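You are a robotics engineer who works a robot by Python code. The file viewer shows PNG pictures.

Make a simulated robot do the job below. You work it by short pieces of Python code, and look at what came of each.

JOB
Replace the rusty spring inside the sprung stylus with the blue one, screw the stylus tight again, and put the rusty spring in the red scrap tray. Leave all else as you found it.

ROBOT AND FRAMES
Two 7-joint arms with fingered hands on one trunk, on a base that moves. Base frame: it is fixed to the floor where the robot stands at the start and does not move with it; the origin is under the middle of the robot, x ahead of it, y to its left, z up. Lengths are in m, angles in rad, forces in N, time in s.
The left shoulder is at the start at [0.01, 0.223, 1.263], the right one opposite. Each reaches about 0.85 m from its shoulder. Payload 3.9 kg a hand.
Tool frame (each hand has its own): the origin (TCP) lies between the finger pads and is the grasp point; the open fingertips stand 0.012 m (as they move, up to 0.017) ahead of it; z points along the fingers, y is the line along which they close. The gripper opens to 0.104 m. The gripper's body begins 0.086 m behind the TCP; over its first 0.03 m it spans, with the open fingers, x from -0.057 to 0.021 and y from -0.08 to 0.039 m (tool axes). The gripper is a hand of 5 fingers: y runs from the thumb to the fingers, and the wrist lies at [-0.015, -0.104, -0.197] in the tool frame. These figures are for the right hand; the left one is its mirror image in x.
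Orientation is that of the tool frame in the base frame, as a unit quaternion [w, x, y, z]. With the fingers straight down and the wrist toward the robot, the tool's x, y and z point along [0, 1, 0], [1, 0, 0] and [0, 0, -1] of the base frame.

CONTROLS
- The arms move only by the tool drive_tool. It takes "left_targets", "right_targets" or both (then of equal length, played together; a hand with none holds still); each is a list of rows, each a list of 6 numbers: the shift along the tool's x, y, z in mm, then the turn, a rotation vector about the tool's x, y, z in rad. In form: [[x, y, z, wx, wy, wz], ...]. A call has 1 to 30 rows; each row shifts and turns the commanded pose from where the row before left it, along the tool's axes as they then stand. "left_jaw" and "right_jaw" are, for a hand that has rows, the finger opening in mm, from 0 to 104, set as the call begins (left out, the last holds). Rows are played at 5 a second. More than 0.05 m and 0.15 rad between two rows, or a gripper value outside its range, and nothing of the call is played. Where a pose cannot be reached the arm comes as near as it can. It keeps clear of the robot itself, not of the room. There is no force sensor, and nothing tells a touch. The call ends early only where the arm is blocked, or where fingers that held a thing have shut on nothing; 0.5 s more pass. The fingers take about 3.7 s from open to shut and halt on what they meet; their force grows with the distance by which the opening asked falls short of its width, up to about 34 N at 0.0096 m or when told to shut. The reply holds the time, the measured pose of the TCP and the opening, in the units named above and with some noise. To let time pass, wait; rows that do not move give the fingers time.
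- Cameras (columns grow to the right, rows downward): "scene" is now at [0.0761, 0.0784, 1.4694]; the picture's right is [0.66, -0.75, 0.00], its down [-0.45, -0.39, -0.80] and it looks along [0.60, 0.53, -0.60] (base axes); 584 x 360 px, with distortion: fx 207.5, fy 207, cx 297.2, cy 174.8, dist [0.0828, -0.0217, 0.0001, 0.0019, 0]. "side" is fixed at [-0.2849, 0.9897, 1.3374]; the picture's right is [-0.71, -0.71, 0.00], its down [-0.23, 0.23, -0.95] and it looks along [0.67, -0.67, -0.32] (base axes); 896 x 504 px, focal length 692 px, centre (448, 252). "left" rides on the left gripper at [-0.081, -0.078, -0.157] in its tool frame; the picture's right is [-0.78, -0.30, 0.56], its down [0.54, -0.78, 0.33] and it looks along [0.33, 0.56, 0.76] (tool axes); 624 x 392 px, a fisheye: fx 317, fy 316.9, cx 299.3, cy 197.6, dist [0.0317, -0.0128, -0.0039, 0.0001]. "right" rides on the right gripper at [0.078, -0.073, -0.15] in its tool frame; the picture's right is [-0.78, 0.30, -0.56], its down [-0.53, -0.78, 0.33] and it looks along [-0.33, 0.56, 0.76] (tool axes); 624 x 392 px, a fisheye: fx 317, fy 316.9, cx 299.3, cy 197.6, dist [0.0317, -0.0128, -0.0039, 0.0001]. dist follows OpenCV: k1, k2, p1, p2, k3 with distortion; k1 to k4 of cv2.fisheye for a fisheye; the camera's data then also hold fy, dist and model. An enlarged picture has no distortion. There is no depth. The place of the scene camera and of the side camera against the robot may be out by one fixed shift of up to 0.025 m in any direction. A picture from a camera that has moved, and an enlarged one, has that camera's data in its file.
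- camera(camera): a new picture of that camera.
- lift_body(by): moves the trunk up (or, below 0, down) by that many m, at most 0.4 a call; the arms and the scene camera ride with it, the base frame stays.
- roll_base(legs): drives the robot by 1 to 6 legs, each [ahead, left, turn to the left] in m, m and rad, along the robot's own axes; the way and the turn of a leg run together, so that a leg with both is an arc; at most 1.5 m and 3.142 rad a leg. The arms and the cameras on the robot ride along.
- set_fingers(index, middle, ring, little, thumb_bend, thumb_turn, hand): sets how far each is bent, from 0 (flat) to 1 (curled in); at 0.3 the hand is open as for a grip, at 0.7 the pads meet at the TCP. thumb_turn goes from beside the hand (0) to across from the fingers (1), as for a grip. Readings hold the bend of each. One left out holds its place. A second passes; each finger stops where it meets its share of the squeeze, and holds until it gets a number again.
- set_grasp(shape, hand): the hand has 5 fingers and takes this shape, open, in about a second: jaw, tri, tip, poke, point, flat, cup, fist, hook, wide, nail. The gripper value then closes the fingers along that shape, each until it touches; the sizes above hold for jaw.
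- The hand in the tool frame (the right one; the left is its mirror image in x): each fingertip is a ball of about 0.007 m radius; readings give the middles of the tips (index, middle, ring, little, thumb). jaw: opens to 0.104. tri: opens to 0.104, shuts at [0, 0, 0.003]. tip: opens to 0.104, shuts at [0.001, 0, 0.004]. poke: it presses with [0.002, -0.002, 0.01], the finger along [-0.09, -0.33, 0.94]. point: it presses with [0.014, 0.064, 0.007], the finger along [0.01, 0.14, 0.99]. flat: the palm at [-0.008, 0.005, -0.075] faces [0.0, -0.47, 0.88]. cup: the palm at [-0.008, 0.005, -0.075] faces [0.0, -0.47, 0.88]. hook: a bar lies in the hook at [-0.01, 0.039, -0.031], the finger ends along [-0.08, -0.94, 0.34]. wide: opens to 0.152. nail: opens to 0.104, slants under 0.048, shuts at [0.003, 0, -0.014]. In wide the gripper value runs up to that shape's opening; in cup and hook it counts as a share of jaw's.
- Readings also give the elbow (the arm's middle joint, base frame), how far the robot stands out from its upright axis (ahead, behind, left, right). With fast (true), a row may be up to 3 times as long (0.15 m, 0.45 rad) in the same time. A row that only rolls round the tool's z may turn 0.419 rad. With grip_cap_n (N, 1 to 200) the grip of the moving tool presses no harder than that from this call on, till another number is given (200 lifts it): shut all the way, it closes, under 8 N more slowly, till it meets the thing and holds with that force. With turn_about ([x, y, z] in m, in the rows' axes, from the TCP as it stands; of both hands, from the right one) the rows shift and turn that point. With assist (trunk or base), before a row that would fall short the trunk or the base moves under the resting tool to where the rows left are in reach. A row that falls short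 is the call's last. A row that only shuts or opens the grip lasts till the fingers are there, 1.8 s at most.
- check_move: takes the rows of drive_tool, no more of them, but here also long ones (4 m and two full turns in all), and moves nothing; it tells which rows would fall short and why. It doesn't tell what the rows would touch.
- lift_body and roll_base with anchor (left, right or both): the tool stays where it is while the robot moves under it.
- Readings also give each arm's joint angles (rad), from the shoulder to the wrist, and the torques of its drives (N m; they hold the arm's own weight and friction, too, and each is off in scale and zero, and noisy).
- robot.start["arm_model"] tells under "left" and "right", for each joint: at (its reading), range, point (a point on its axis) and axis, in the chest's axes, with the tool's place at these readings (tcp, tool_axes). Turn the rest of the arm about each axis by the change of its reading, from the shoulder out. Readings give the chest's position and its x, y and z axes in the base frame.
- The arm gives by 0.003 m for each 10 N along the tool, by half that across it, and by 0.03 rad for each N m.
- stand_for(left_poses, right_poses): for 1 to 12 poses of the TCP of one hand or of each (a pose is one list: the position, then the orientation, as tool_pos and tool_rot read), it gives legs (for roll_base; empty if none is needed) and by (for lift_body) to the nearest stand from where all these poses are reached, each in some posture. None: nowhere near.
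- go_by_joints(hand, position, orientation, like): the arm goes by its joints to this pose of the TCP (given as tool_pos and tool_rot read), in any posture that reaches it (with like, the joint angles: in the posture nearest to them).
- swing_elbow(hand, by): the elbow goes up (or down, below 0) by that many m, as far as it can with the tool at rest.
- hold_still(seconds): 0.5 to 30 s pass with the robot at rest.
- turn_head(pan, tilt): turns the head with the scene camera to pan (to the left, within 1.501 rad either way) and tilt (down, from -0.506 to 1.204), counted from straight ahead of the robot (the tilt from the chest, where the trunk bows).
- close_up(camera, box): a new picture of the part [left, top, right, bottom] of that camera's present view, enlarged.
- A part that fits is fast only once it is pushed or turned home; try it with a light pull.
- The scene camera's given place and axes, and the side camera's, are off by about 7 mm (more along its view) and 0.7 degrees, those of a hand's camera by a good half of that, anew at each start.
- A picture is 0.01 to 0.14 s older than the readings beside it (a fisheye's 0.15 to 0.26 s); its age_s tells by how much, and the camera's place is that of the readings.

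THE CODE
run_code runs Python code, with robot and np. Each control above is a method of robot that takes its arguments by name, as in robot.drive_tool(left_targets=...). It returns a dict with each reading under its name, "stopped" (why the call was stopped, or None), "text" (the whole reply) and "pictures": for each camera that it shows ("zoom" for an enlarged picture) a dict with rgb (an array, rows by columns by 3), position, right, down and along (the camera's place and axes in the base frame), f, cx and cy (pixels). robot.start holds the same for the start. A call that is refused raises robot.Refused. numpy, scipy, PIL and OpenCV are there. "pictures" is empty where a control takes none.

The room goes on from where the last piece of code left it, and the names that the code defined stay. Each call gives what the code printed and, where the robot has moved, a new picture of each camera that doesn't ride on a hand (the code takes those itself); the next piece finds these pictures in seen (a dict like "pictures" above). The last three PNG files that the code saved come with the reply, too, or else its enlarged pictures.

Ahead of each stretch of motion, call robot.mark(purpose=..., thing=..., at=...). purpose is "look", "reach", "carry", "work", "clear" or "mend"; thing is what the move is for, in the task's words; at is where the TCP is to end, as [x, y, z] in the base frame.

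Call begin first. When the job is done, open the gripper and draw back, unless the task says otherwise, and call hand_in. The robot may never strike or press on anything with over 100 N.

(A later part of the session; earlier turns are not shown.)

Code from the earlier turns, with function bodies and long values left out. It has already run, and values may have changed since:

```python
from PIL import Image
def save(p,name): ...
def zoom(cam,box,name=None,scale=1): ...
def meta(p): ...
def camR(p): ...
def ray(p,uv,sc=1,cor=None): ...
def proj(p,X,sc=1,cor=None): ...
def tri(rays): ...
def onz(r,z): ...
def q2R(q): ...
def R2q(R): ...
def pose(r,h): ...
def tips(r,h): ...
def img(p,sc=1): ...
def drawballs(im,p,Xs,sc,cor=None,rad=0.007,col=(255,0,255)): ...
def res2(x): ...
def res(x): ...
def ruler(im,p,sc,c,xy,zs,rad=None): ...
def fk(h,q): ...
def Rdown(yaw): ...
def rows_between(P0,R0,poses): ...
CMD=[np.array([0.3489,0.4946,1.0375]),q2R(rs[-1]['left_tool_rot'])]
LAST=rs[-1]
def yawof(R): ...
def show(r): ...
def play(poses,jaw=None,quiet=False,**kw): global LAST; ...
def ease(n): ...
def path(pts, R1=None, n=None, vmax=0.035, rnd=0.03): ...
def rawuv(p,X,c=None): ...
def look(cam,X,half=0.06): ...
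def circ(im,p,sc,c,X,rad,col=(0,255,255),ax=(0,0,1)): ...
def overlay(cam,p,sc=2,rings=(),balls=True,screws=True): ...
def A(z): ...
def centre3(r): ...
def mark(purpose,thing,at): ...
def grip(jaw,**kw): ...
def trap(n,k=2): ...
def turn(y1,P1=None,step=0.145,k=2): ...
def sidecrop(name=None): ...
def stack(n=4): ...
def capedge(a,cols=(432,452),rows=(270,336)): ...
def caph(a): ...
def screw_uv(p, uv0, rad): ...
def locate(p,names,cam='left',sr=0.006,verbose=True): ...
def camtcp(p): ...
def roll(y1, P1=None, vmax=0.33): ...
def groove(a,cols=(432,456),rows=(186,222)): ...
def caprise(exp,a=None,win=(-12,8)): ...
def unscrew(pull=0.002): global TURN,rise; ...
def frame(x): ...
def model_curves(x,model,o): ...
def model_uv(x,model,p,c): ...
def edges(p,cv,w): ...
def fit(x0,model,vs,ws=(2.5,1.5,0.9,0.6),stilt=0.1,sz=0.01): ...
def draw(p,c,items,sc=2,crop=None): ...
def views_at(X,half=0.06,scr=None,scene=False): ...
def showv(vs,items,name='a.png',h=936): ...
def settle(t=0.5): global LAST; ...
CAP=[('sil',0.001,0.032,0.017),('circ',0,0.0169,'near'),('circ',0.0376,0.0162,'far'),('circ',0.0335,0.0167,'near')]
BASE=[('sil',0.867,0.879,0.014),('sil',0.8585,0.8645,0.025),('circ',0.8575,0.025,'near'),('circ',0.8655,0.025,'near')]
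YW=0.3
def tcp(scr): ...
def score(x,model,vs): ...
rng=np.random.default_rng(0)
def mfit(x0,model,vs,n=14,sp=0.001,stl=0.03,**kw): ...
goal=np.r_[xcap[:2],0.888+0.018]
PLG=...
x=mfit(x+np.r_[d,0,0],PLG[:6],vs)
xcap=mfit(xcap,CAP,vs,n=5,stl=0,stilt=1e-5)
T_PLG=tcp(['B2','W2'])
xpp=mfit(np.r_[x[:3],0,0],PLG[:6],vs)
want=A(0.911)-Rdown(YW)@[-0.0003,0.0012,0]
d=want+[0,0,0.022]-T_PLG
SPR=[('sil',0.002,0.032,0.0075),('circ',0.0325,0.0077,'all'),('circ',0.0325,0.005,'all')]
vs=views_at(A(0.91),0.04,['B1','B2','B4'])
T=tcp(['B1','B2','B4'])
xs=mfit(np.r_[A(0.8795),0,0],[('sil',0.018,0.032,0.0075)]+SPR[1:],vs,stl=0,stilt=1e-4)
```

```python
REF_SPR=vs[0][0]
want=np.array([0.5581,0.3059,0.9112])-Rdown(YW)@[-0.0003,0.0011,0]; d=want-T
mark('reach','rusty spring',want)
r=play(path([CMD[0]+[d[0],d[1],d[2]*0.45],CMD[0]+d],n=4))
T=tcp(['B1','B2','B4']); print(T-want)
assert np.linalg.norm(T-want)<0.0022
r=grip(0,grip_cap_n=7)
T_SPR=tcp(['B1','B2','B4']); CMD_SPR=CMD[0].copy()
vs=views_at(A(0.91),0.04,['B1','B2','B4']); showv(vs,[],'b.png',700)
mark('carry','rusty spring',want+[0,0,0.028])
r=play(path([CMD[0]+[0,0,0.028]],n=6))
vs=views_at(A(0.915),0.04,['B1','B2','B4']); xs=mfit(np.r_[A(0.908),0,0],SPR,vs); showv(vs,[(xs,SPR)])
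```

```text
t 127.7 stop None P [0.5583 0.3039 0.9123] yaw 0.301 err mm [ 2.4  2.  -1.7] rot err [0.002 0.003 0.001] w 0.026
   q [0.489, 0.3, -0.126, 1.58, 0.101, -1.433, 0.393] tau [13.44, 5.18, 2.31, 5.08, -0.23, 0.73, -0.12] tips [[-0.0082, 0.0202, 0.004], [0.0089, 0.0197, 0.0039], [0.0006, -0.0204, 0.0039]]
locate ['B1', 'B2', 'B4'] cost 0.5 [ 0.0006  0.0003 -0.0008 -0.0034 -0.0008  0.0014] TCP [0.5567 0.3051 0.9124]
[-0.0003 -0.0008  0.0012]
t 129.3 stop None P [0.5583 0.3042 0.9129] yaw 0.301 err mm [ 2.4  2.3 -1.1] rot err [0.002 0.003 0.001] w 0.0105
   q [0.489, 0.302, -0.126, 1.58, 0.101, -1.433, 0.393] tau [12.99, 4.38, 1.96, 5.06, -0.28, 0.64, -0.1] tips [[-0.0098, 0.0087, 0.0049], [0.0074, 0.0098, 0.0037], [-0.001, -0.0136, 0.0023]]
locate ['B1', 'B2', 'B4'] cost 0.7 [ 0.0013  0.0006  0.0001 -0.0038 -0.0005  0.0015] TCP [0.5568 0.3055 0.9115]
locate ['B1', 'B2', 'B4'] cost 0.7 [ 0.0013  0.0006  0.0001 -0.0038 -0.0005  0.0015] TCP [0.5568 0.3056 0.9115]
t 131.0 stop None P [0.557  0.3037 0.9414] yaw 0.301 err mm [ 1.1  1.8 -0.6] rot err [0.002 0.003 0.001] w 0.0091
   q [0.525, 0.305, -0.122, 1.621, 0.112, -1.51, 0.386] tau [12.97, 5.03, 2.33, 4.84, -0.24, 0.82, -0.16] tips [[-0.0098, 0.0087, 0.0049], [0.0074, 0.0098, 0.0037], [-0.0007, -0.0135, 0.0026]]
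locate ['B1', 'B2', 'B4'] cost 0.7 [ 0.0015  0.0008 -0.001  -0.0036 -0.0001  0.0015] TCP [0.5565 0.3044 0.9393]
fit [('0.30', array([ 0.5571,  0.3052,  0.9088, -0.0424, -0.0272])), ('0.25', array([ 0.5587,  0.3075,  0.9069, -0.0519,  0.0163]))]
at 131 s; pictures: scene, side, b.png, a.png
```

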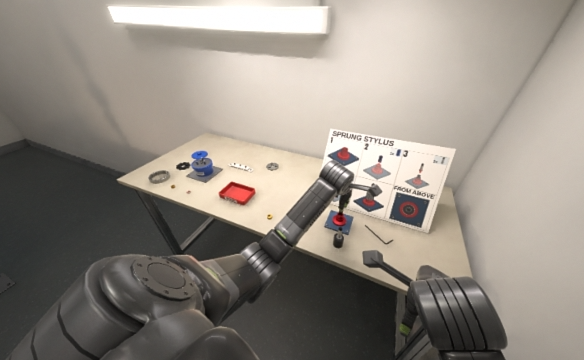

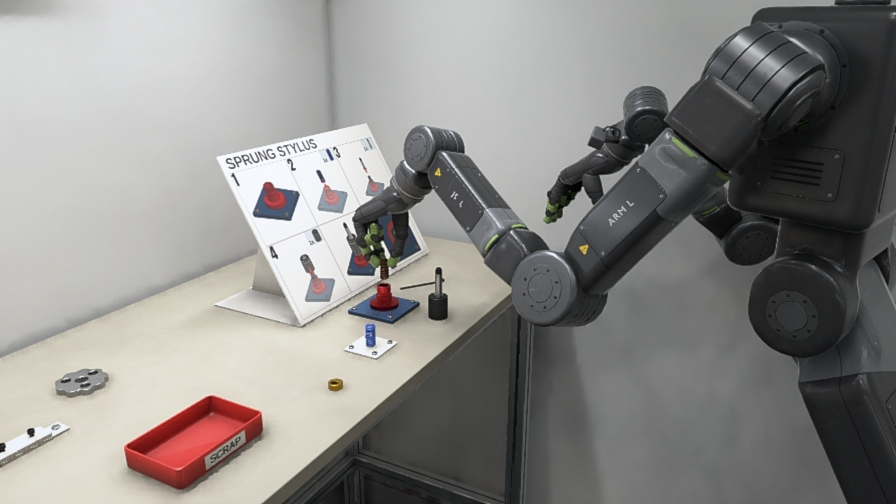

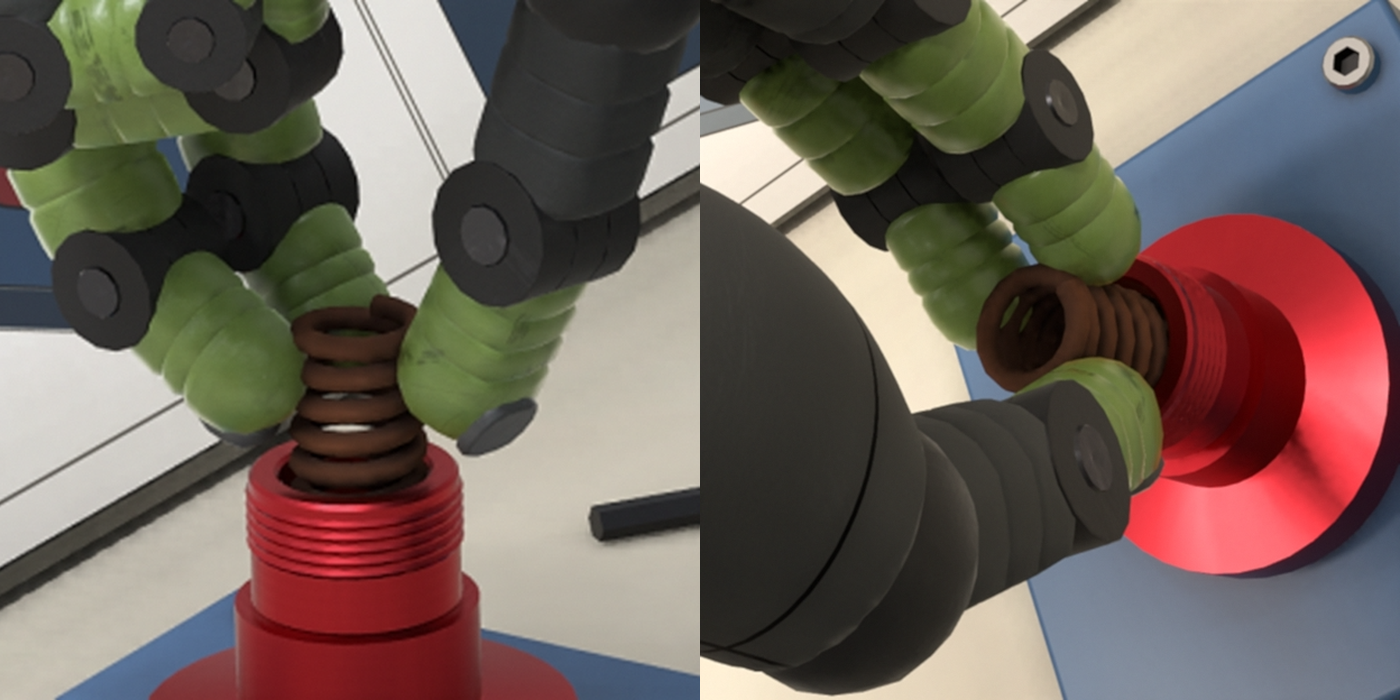

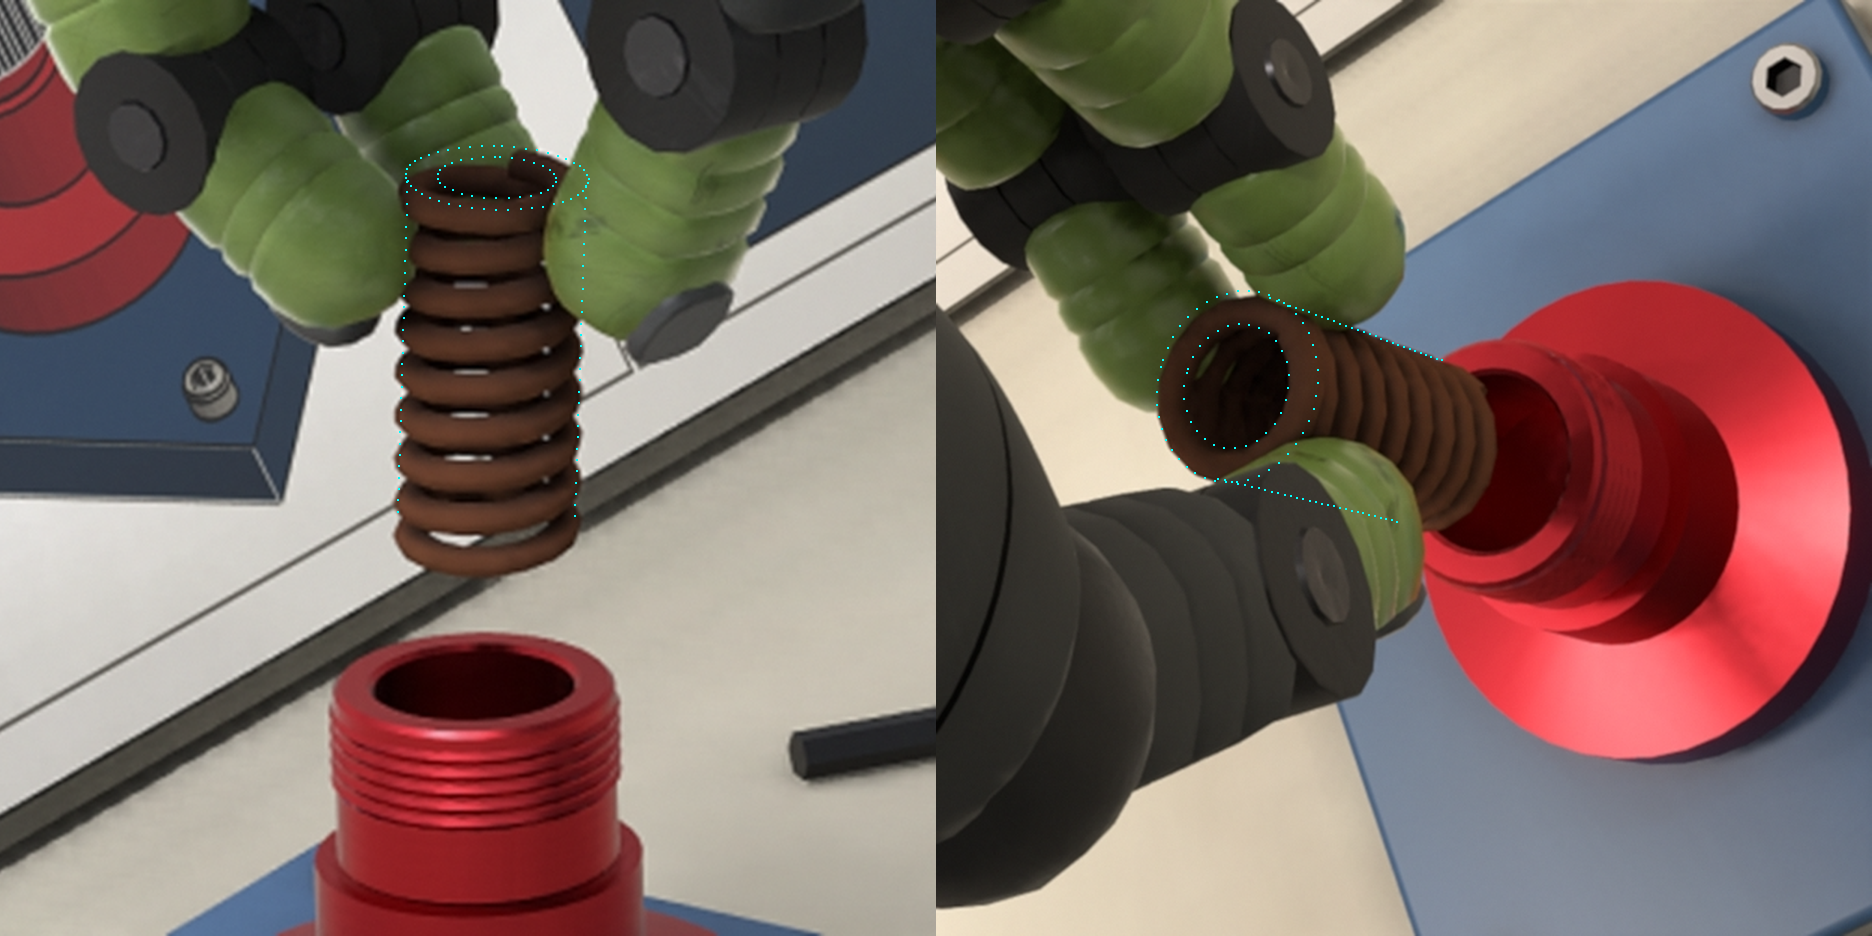

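```python
BORE=[('circ',0.8955,0.0085,'all'),('circ',0.8955,0.0115,'far'),('sil',0.881,0.886,0.012)]+BASE
xbo=mfit(np.r_[A(0),0,0],BORE,vs,n=4,stl=0,sp=0.0003,stilt=1e-5); showv(vs,[(xbo,BORE)],'b.png',700)
TRAY=np.array([0.395,0.720]); E=np.array([0.0015,0.002,-0.002])
tg=np.r_[TRAY,0.8875]-E
pp=path([CMD[0]+[-0.01,0.03,0.012],np.r_[tg[:2],0.955],tg],Rdown(0.6),rnd=0.04,vmax=0.042)
print(len(pp),robot.check_move(left_targets=rows_between(*CMD,pp))['text'])
mark('carry','rusty spring',tg+E)
r=play(pp)
vs=views_at(np.r_[TRAY,0.87],0.07); showv(vs,[])
```

```text
fit [('0.29', array([ 0.5578,  0.3061, -0.0001,  0.    , -0.    ])), ('0.29', array([ 0.5578,  0.3061, -0.0001,  0.    , -0.    ]))]
18 every row is in reach
left fingertips at the last pose, as now bent (base frame): [[0.408, 0.718, 0.886], [0.399, 0.733, 0.886], [0.377, 0.739, 0.954], [0.369, 0.747, 0.959], [0.384, 0.712, 0.887]]
t 135.5 stop None P [0.3946 0.7202 0.889 ] yaw 0.594 err mm [ 1.1  2.2 -0.5] rot err [ 0.005  0.004 -0.006] w 0.0111
   q [0.253, 0.794, 0.538, 1.079, 0.574, -1.11, -0.147] tau [7.8, 17.07, 2.79, 5.61, -0.01, 0.75, -0.07] tips [[-0.0091, 0.0088, 0.0032], [0.0092, 0.0107, 0.004], [-0.0014, -0.0133, 0.0024]]
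at 136 s; pictures: scene, side, b.png, a.png
```

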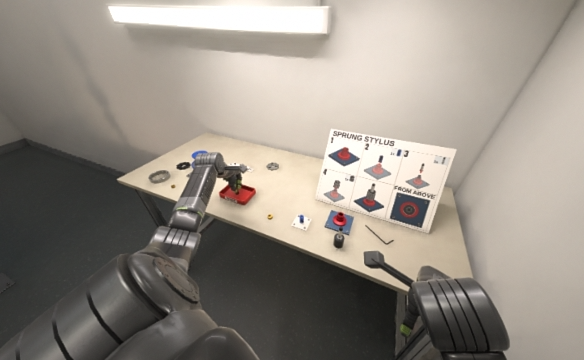

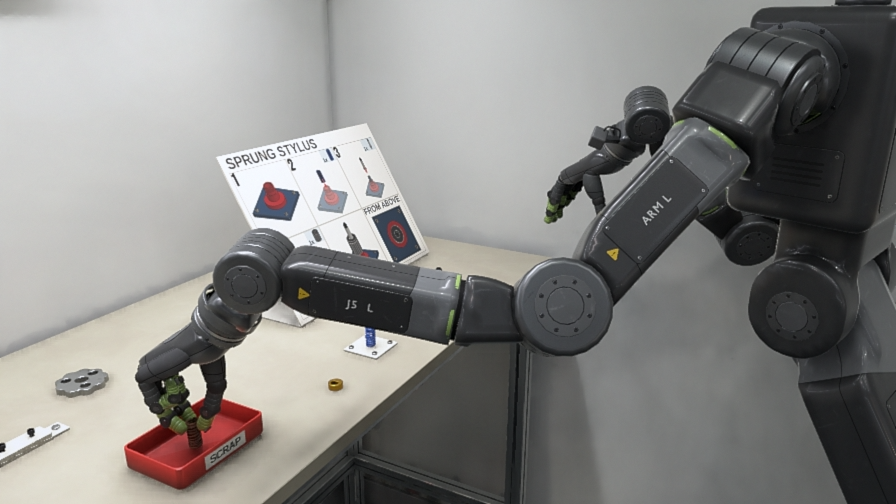

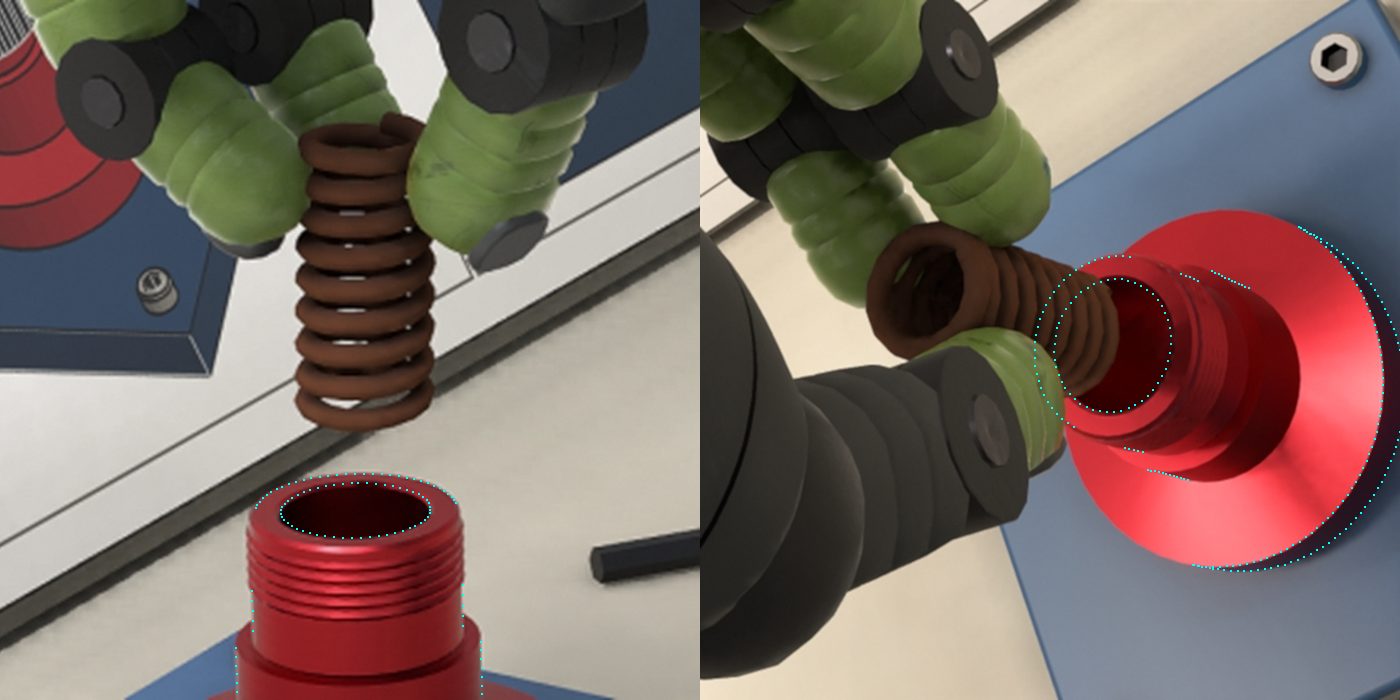

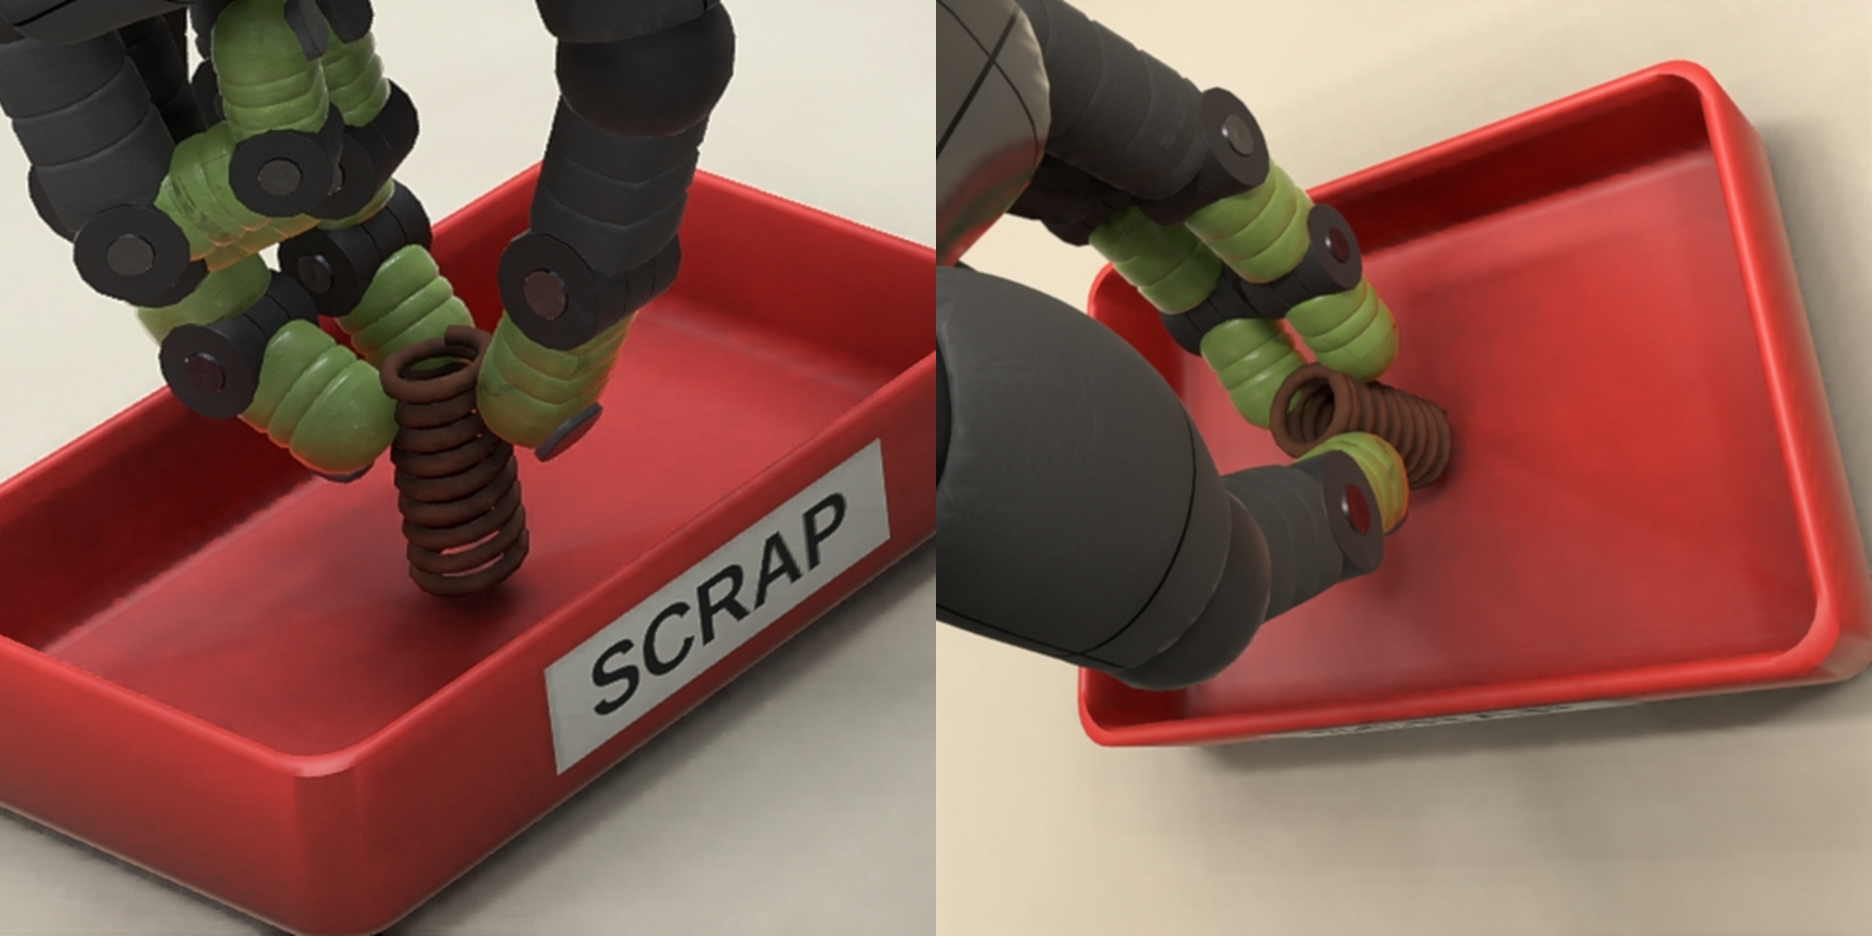

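```python
mark('carry','rusty spring',np.r_[TRAY,0.886])
r=play(path([CMD[0]-[0,0,0.0028]],n=2))
mark('clear','rusty spring',np.r_[TRAY,0.93])
r=grip(27)
vs=views_at(np.r_[TRAY,0.87],0.07); showv(vs,[],'b.png',600)
BS=np.array([0.4612,0.4122,0.8538])
want=BS+[0,0,0.0318]-Rdown(YW)@[-0.0003,0.0011,0]
tg=want+[0,0,0.022]-E
mark('reach','blue spring',want)
r=play(path([CMD[0]+[0,0,0.048],np.r_[tg[:2],0.937],tg],Rdown(YW),rnd=0.03,vmax=0.042))
settle()
vs=views_at(BS+[0,0,0.025],0.045,['W1','W2','W4']); T=tcp(['W1','W2','W4'])
xs=mfit(np.r_[BS,0,0],SPR,vs,stl=0,stilt=1e-4); showv(vs,[(xs,SPR)])
```

```text
t 136.3 stop None P [0.3946 0.7214 0.8877] yaw 0.594 err mm [1.1 3.4 1. ] rot err [ 0.005  0.004 -0.006] w 0.0111
   q [0.255, 0.792, 0.536, 1.075, 0.572, -1.107, -0.147] tau [8.04, 16.6, 2.94, 5.01, 0.07, 0.9, -0.09] tips [[-0.0091, 0.0088, 0.0032], [0.0092, 0.0107, 0.004], [-0.0014, -0.0133, 0.0024]]
t 137.9 stop None P [0.3947 0.7214 0.8878] yaw 0.594 err mm [1.2 3.4 1.1] rot err [ 0.005  0.004 -0.006] w 0.0259
   q [0.255, 0.792, 0.536, 1.075, 0.572, -1.105, -0.147] tau [7.91, 17.13, 3.03, 4.93, 0.09, 0.79, -0.08] tips [[-0.0089, 0.0215, 0.0041], [0.0092, 0.0206, 0.0039], [-0.0011, -0.0218, 0.0027]]
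t 141.3 stop None P [0.4612 0.4109 0.9094] yaw 0.301 err mm [ 2.6  0.7 -0.2] rot err [0.004 0.002 0.001] w 0.0259
   q [0.18, 0.48, 0.162, 1.834, 0.321, -1.435, 0.246] tau [8.21, 9.21, 3.39, 4.76, -0.23, 0.84, -0.15] tips [[-0.0089, 0.0215, 0.0041], [0.0092, 0.0206, 0.0039], [-0.0006, -0.0209, 0.0032]]
t 141.8 stop None P [0.461  0.4111 0.9093] yaw 0.297 err mm [ 2.4  0.9 -0.3] rot err [ 0.004  0.002 -0.003] w 0.0259
   q [0.18, 0.48, 0.164, 1.834, 0.325, -1.433, 0.243] tau [8.82, 9.8, 2.74, 4.99, -0.24, 0.77, -0.08] tips [[-0.0089, 0.0215, 0.0041], [0.0092, 0.0206, 0.0039], [-0.0006, -0.0209, 0.0032]]
locate ['W1', 'W2', 'W4'] cost 6.6 [ 0.0006  0.0009 -0.0028  0.0009 -0.0048  0.0018] TCP [0.4587 0.4115 0.9106]
locate ['W1', 'W2', 'W4'] cost 6.5 [ 0.0006  0.0009 -0.0028  0.0008 -0.0047  0.0018] TCP [0.4587 0.4115 0.9106]
fit [('0.56', array([0.4609, 0.4123, 0.8532, 0.    , 0.    ])), ('0.56', array([0.4609, 0.4123, 0.8532, 0.    , 0.    ]))]
at 142 s; pictures: scene, side, b.png, a.png
```

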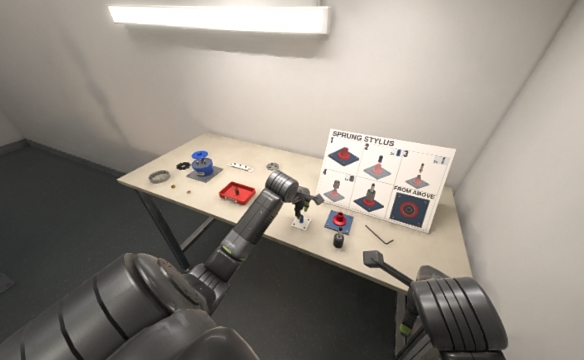

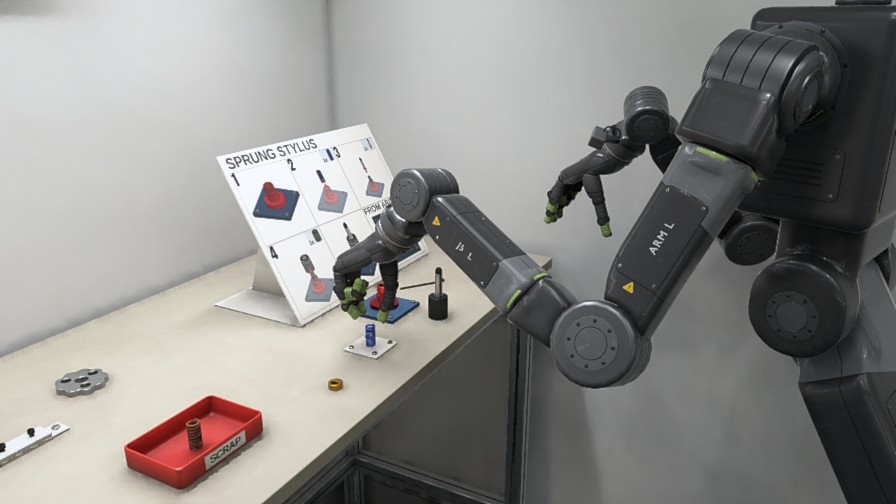

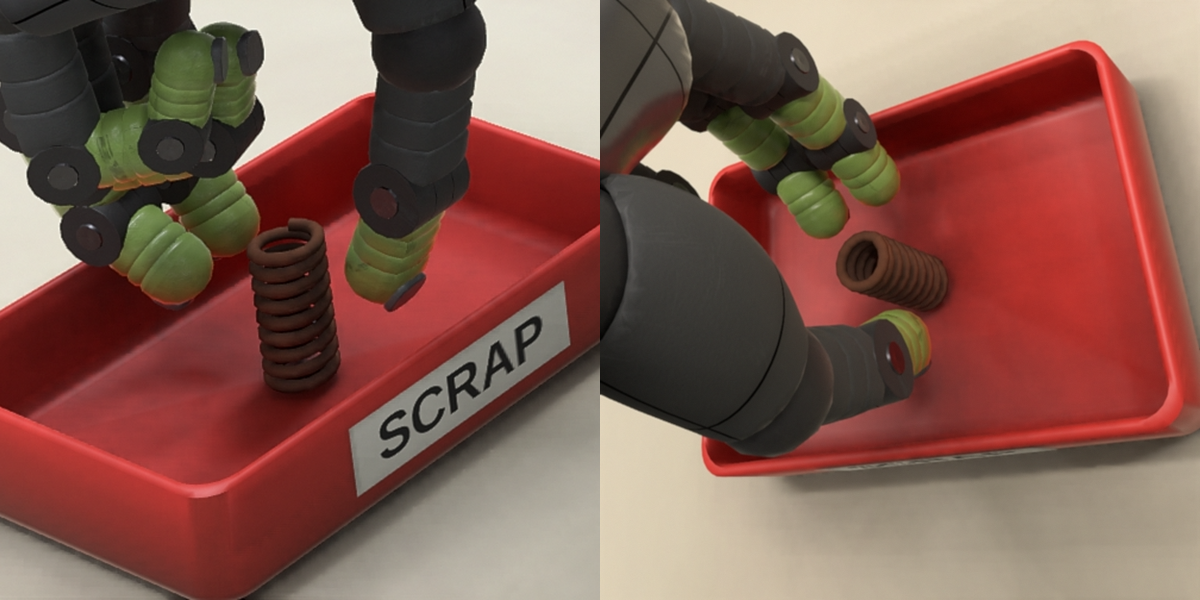

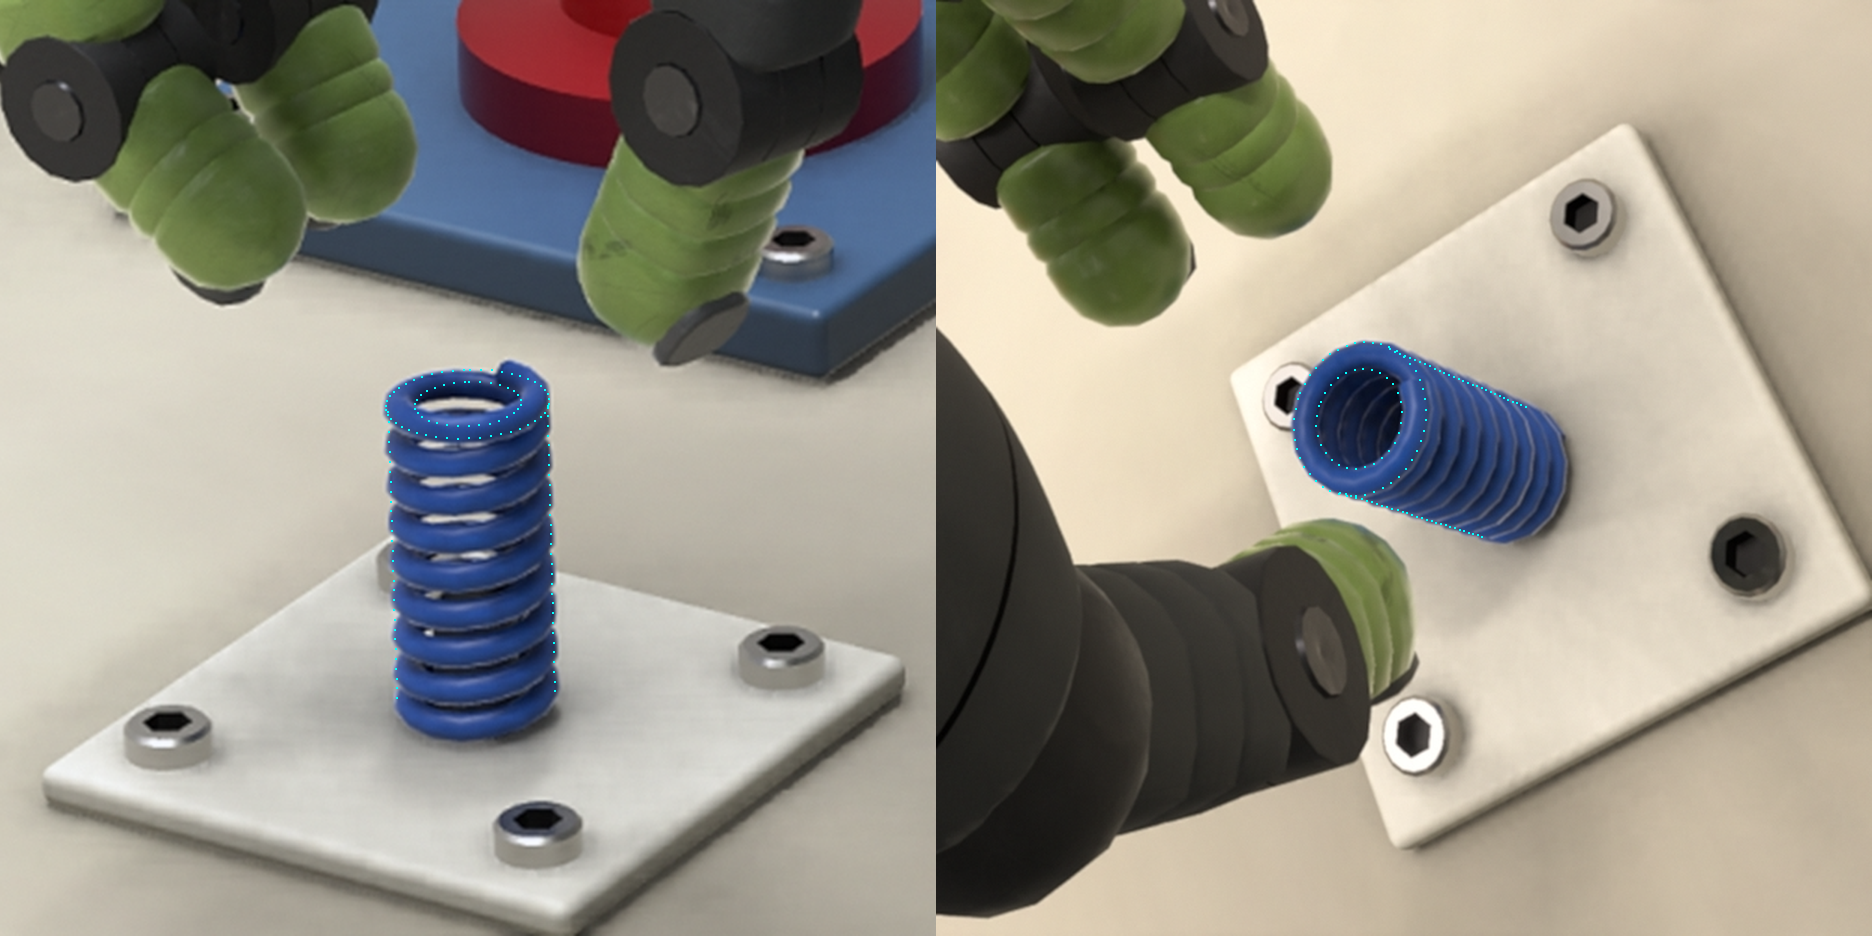

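```python
T2=tcp(['W1','W4','B1','B3']); 
T=(T+T2)/2
want=np.r_[xs[:2],0.8853]-Rdown(YW)@[-0.0002,0.0009,0]; d=want-T; print(d)
mark('reach','blue spring',want)
r=play(path([CMD[0]+[d[0],d[1],d[2]*0.45],CMD[0]+d],n=5),jaw=21)
settle()
T=tcp(['W1','W4','W2']); T2=tcp(['W1','W4','B1']); print(T-want,T2-want)
vs=views_at(BS+[0,0,0.025],0.04,['W1','W2','W4']); 
ims=[]
for p,c in vs:
    im=img(p,936/p['rgb'].shape[0]); sc=936/p['rgb'].shape[0]
    Tt=T+np.array([[-0.0087,0.018,0.004],[0.0087,0.018,0.004],[-0.0003,-0.019,0.003]])@Rdown(YW).T
    drawballs(im,p,Tt,sc,c); ims.append(np.asarray(im.crop(((im.width-936)//2,0,(im.width-936)//2+936,936))))
Image.fromarray(np.hstack(ims)).save('a.png')
```

```text
locate ['W1', 'W4', 'B1', 'B3'] cost 0.5 [-0.0002  0.0005 -0.001  -0.002  -0.0018  0.001 ] TCP [0.4593 0.4125 0.9093]
[ 0.001   0.0002 -0.0247]
t 143.1 stop None P [0.4606 0.4121 0.8847] yaw 0.297 err mm [ 1.1  1.7 -0.2] rot err [ 0.002  0.003 -0.003] w 0.0212
   q [0.152, 0.463, 0.157, 1.789, 0.309, -1.36, 0.234] tau [8.36, 8.6, 2.91, 5.16, -0.32, 0.87, -0.03] tips [[-0.0082, 0.0188, 0.0045], [0.0092, 0.0177, 0.0043], [0.0003, -0.0189, 0.0036]]
t 143.6 stop None P [0.4607 0.4122 0.8849] yaw 0.297 err mm [ 1.2  1.8 -0. ] rot err [ 0.004  0.002 -0.003] w 0.0212
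   q [0.152, 0.463, 0.157, 1.789, 0.309, -1.36, 0.234] tau [9.06, 9.42, 3.04, 5.2, -0.21, 0.79, -0.12] tips [[-0.0082, 0.0188, 0.0045], [0.0092, 0.0177, 0.0043], [0.0003, -0.0189, 0.0036]]
locate ['W1', 'W4', 'W2'] cost 12.8 [ 0.0012 -0.0005 -0.0054 -0.0033 -0.0044  0.0112] TCP [0.4588 0.4116 0.8874]
locate ['W1', 'W4', 'B1'] cost 6.6 [-0.001   0.0001 -0.0031 -0.0023  0.0039  0.0102] TCP [0.4594 0.4133 0.8858]
[-0.0011 -0.0007  0.0021] [-0.0006  0.001   0.0005]
locate ['W1', 'W2', 'W4'] cost 14.8 [ 0.0012 -0.0006 -0.0055 -0.0033 -0.0045  0.0127] TCP [0.4589 0.4116 0.8875]
at 144 s; pictures: scene, side, a.png
```

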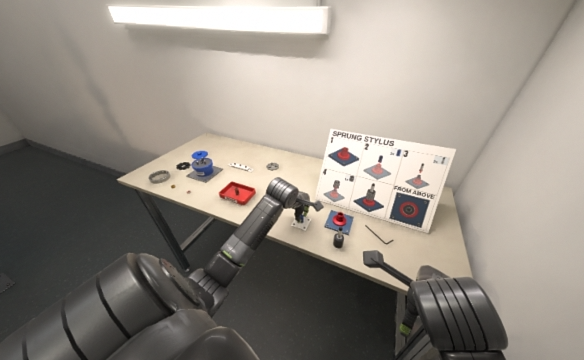

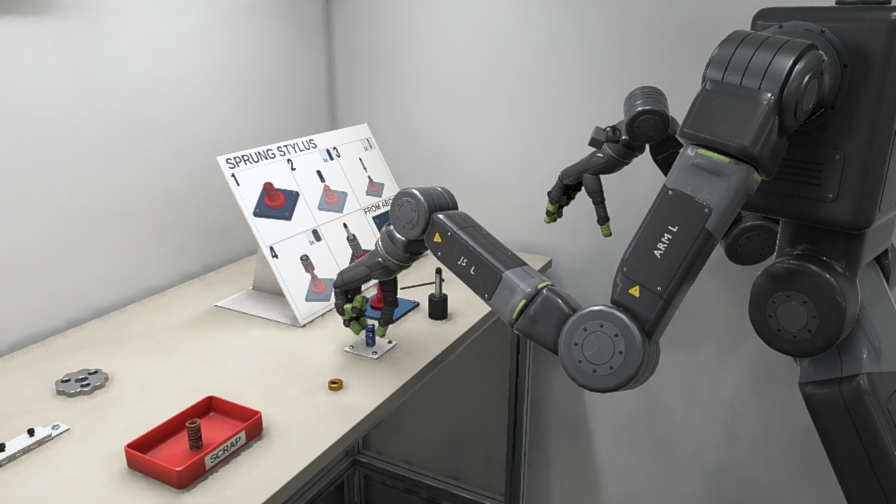

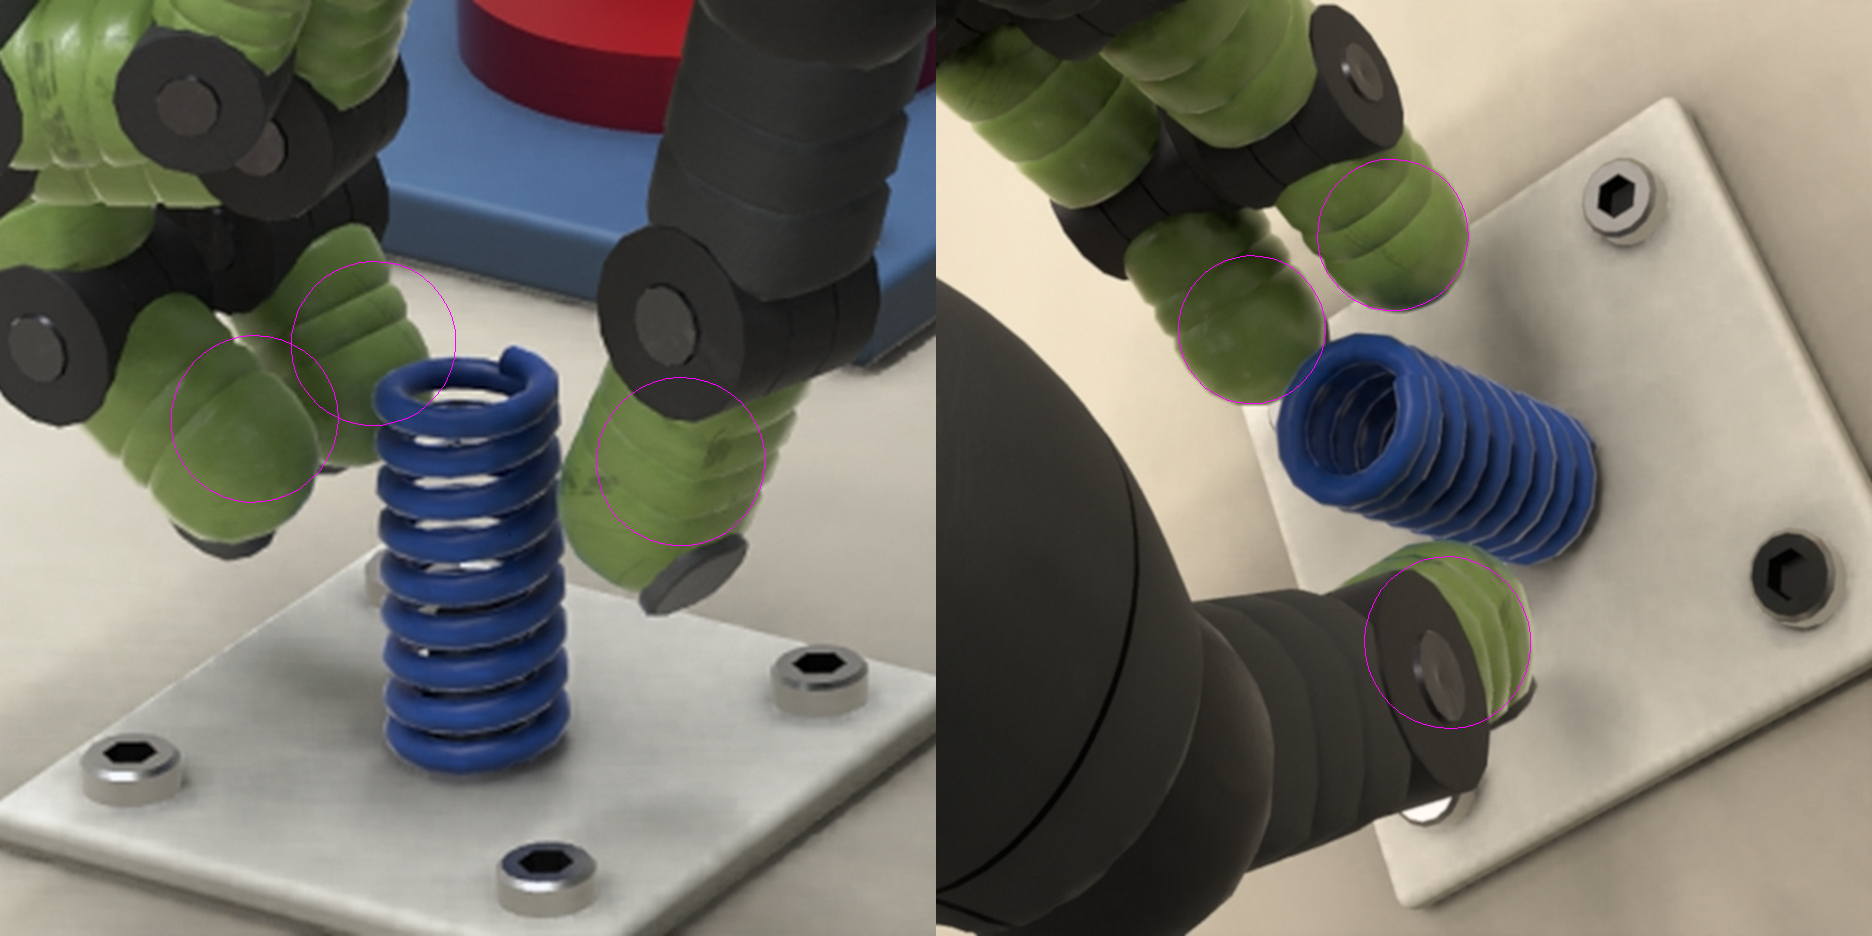

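```python
mark('reach','blue spring',want)
r=grip(0,grip_cap_n=7)
vs=views_at(BS+[0,0,0.025],0.04,['W4','B1']); xs=mfit(xs,SPR,vs); showv(vs,[(xs,SPR)],'b.png',700)
assert 0.005<r['left_width']<0.014 and np.linalg.norm(xs[3:])<0.1
goal=A(0.8955+0.006); d=goal-xs[:3]
mark('carry','blue spring',A(0.911))
r=play(path([CMD[0]+[0,0,0.062],CMD[0]+[d[0],d[1],0.066],CMD[0]+d+[0,0,0.001]],rnd=0.035,n=12))
settle()
vs=views_at(A(0.91),0.04,['B1','B2','B4']); xs=mfit(np.r_[goal,xs[3:]],SPR,vs); showv(vs,[(xs,SPR),(xbo,BORE[:2])])
```

```text
t 145.2 stop None P [0.4608 0.4123 0.8852] yaw 0.297 err mm [1.3 1.9 0.3] rot err [ 0.004  0.002 -0.003] w 0.0064
   q [0.152, 0.464, 0.157, 1.789, 0.309, -1.36, 0.234] tau [8.11, 8.25, 2.61, 4.63, -0.25, 0.75, -0.12] tips [[-0.0088, 0.0099, 0.004], [0.0091, 0.0092, 0.0032], [0.0008, -0.0138, 0.0034]]
locate ['W4', 'B1'] cost 0.3 [ 0.0002  0.001  -0.0024  0.0001  0.0001  0.0018] TCP [0.4596 0.4133 0.8849]
fit [('0.39', array([ 0.4602,  0.4125,  0.8534,  0.0214, -0.011 ])), ('0.39', array([0.4597, 0.4121, 0.8521, 0.0562, 0.0368]))]
t 147.9 stop None P [0.5585 0.3062 0.9337] yaw 0.297 err mm [ 1.3  1.9 -0.4] rot err [ 0.005  0.004 -0.003] w 0.0064
   q [0.522, 0.307, -0.122, 1.602, 0.112, -1.487, 0.38] tau [13.49, 4.25, 1.85, 5.17, -0.39, 0.87, -0.06] tips [[-0.0095, 0.0093, 0.0053], [0.0092, 0.0093, 0.0034], [-0.0002, -0.0133, 0.0032]]
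t 148.4 stop None P [0.5586 0.306  0.934 ] yaw 0.297 err mm [ 1.4  1.7 -0.1] rot err [ 0.005  0.004 -0.003] w 0.0064
   q [0.52, 0.307, -0.122, 1.604, 0.112, -1.487, 0.38] tau [13.01, 5.11, 2.15, 5.16, -0.29, 0.78, -0.13] tips [[-0.0095, 0.0093, 0.0053], [0.0092, 0.0093, 0.0034], [-0.0002, -0.0133, 0.0032]]
locate ['B1', 'B2', 'B4'] cost 0.7 [ 0.001   0.0003  0.001  -0.004  -0.0007  0.0004] TCP [0.5583 0.307  0.9327]
fit [('0.39', array([ 0.5579,  0.3064,  0.9008,  0.0368, -0.0116])), ('0.37', array([0.5577, 0.3061, 0.9009, 0.0503, 0.0188]))]
at 148 s; pictures: scene, side, b.png, a.png
```

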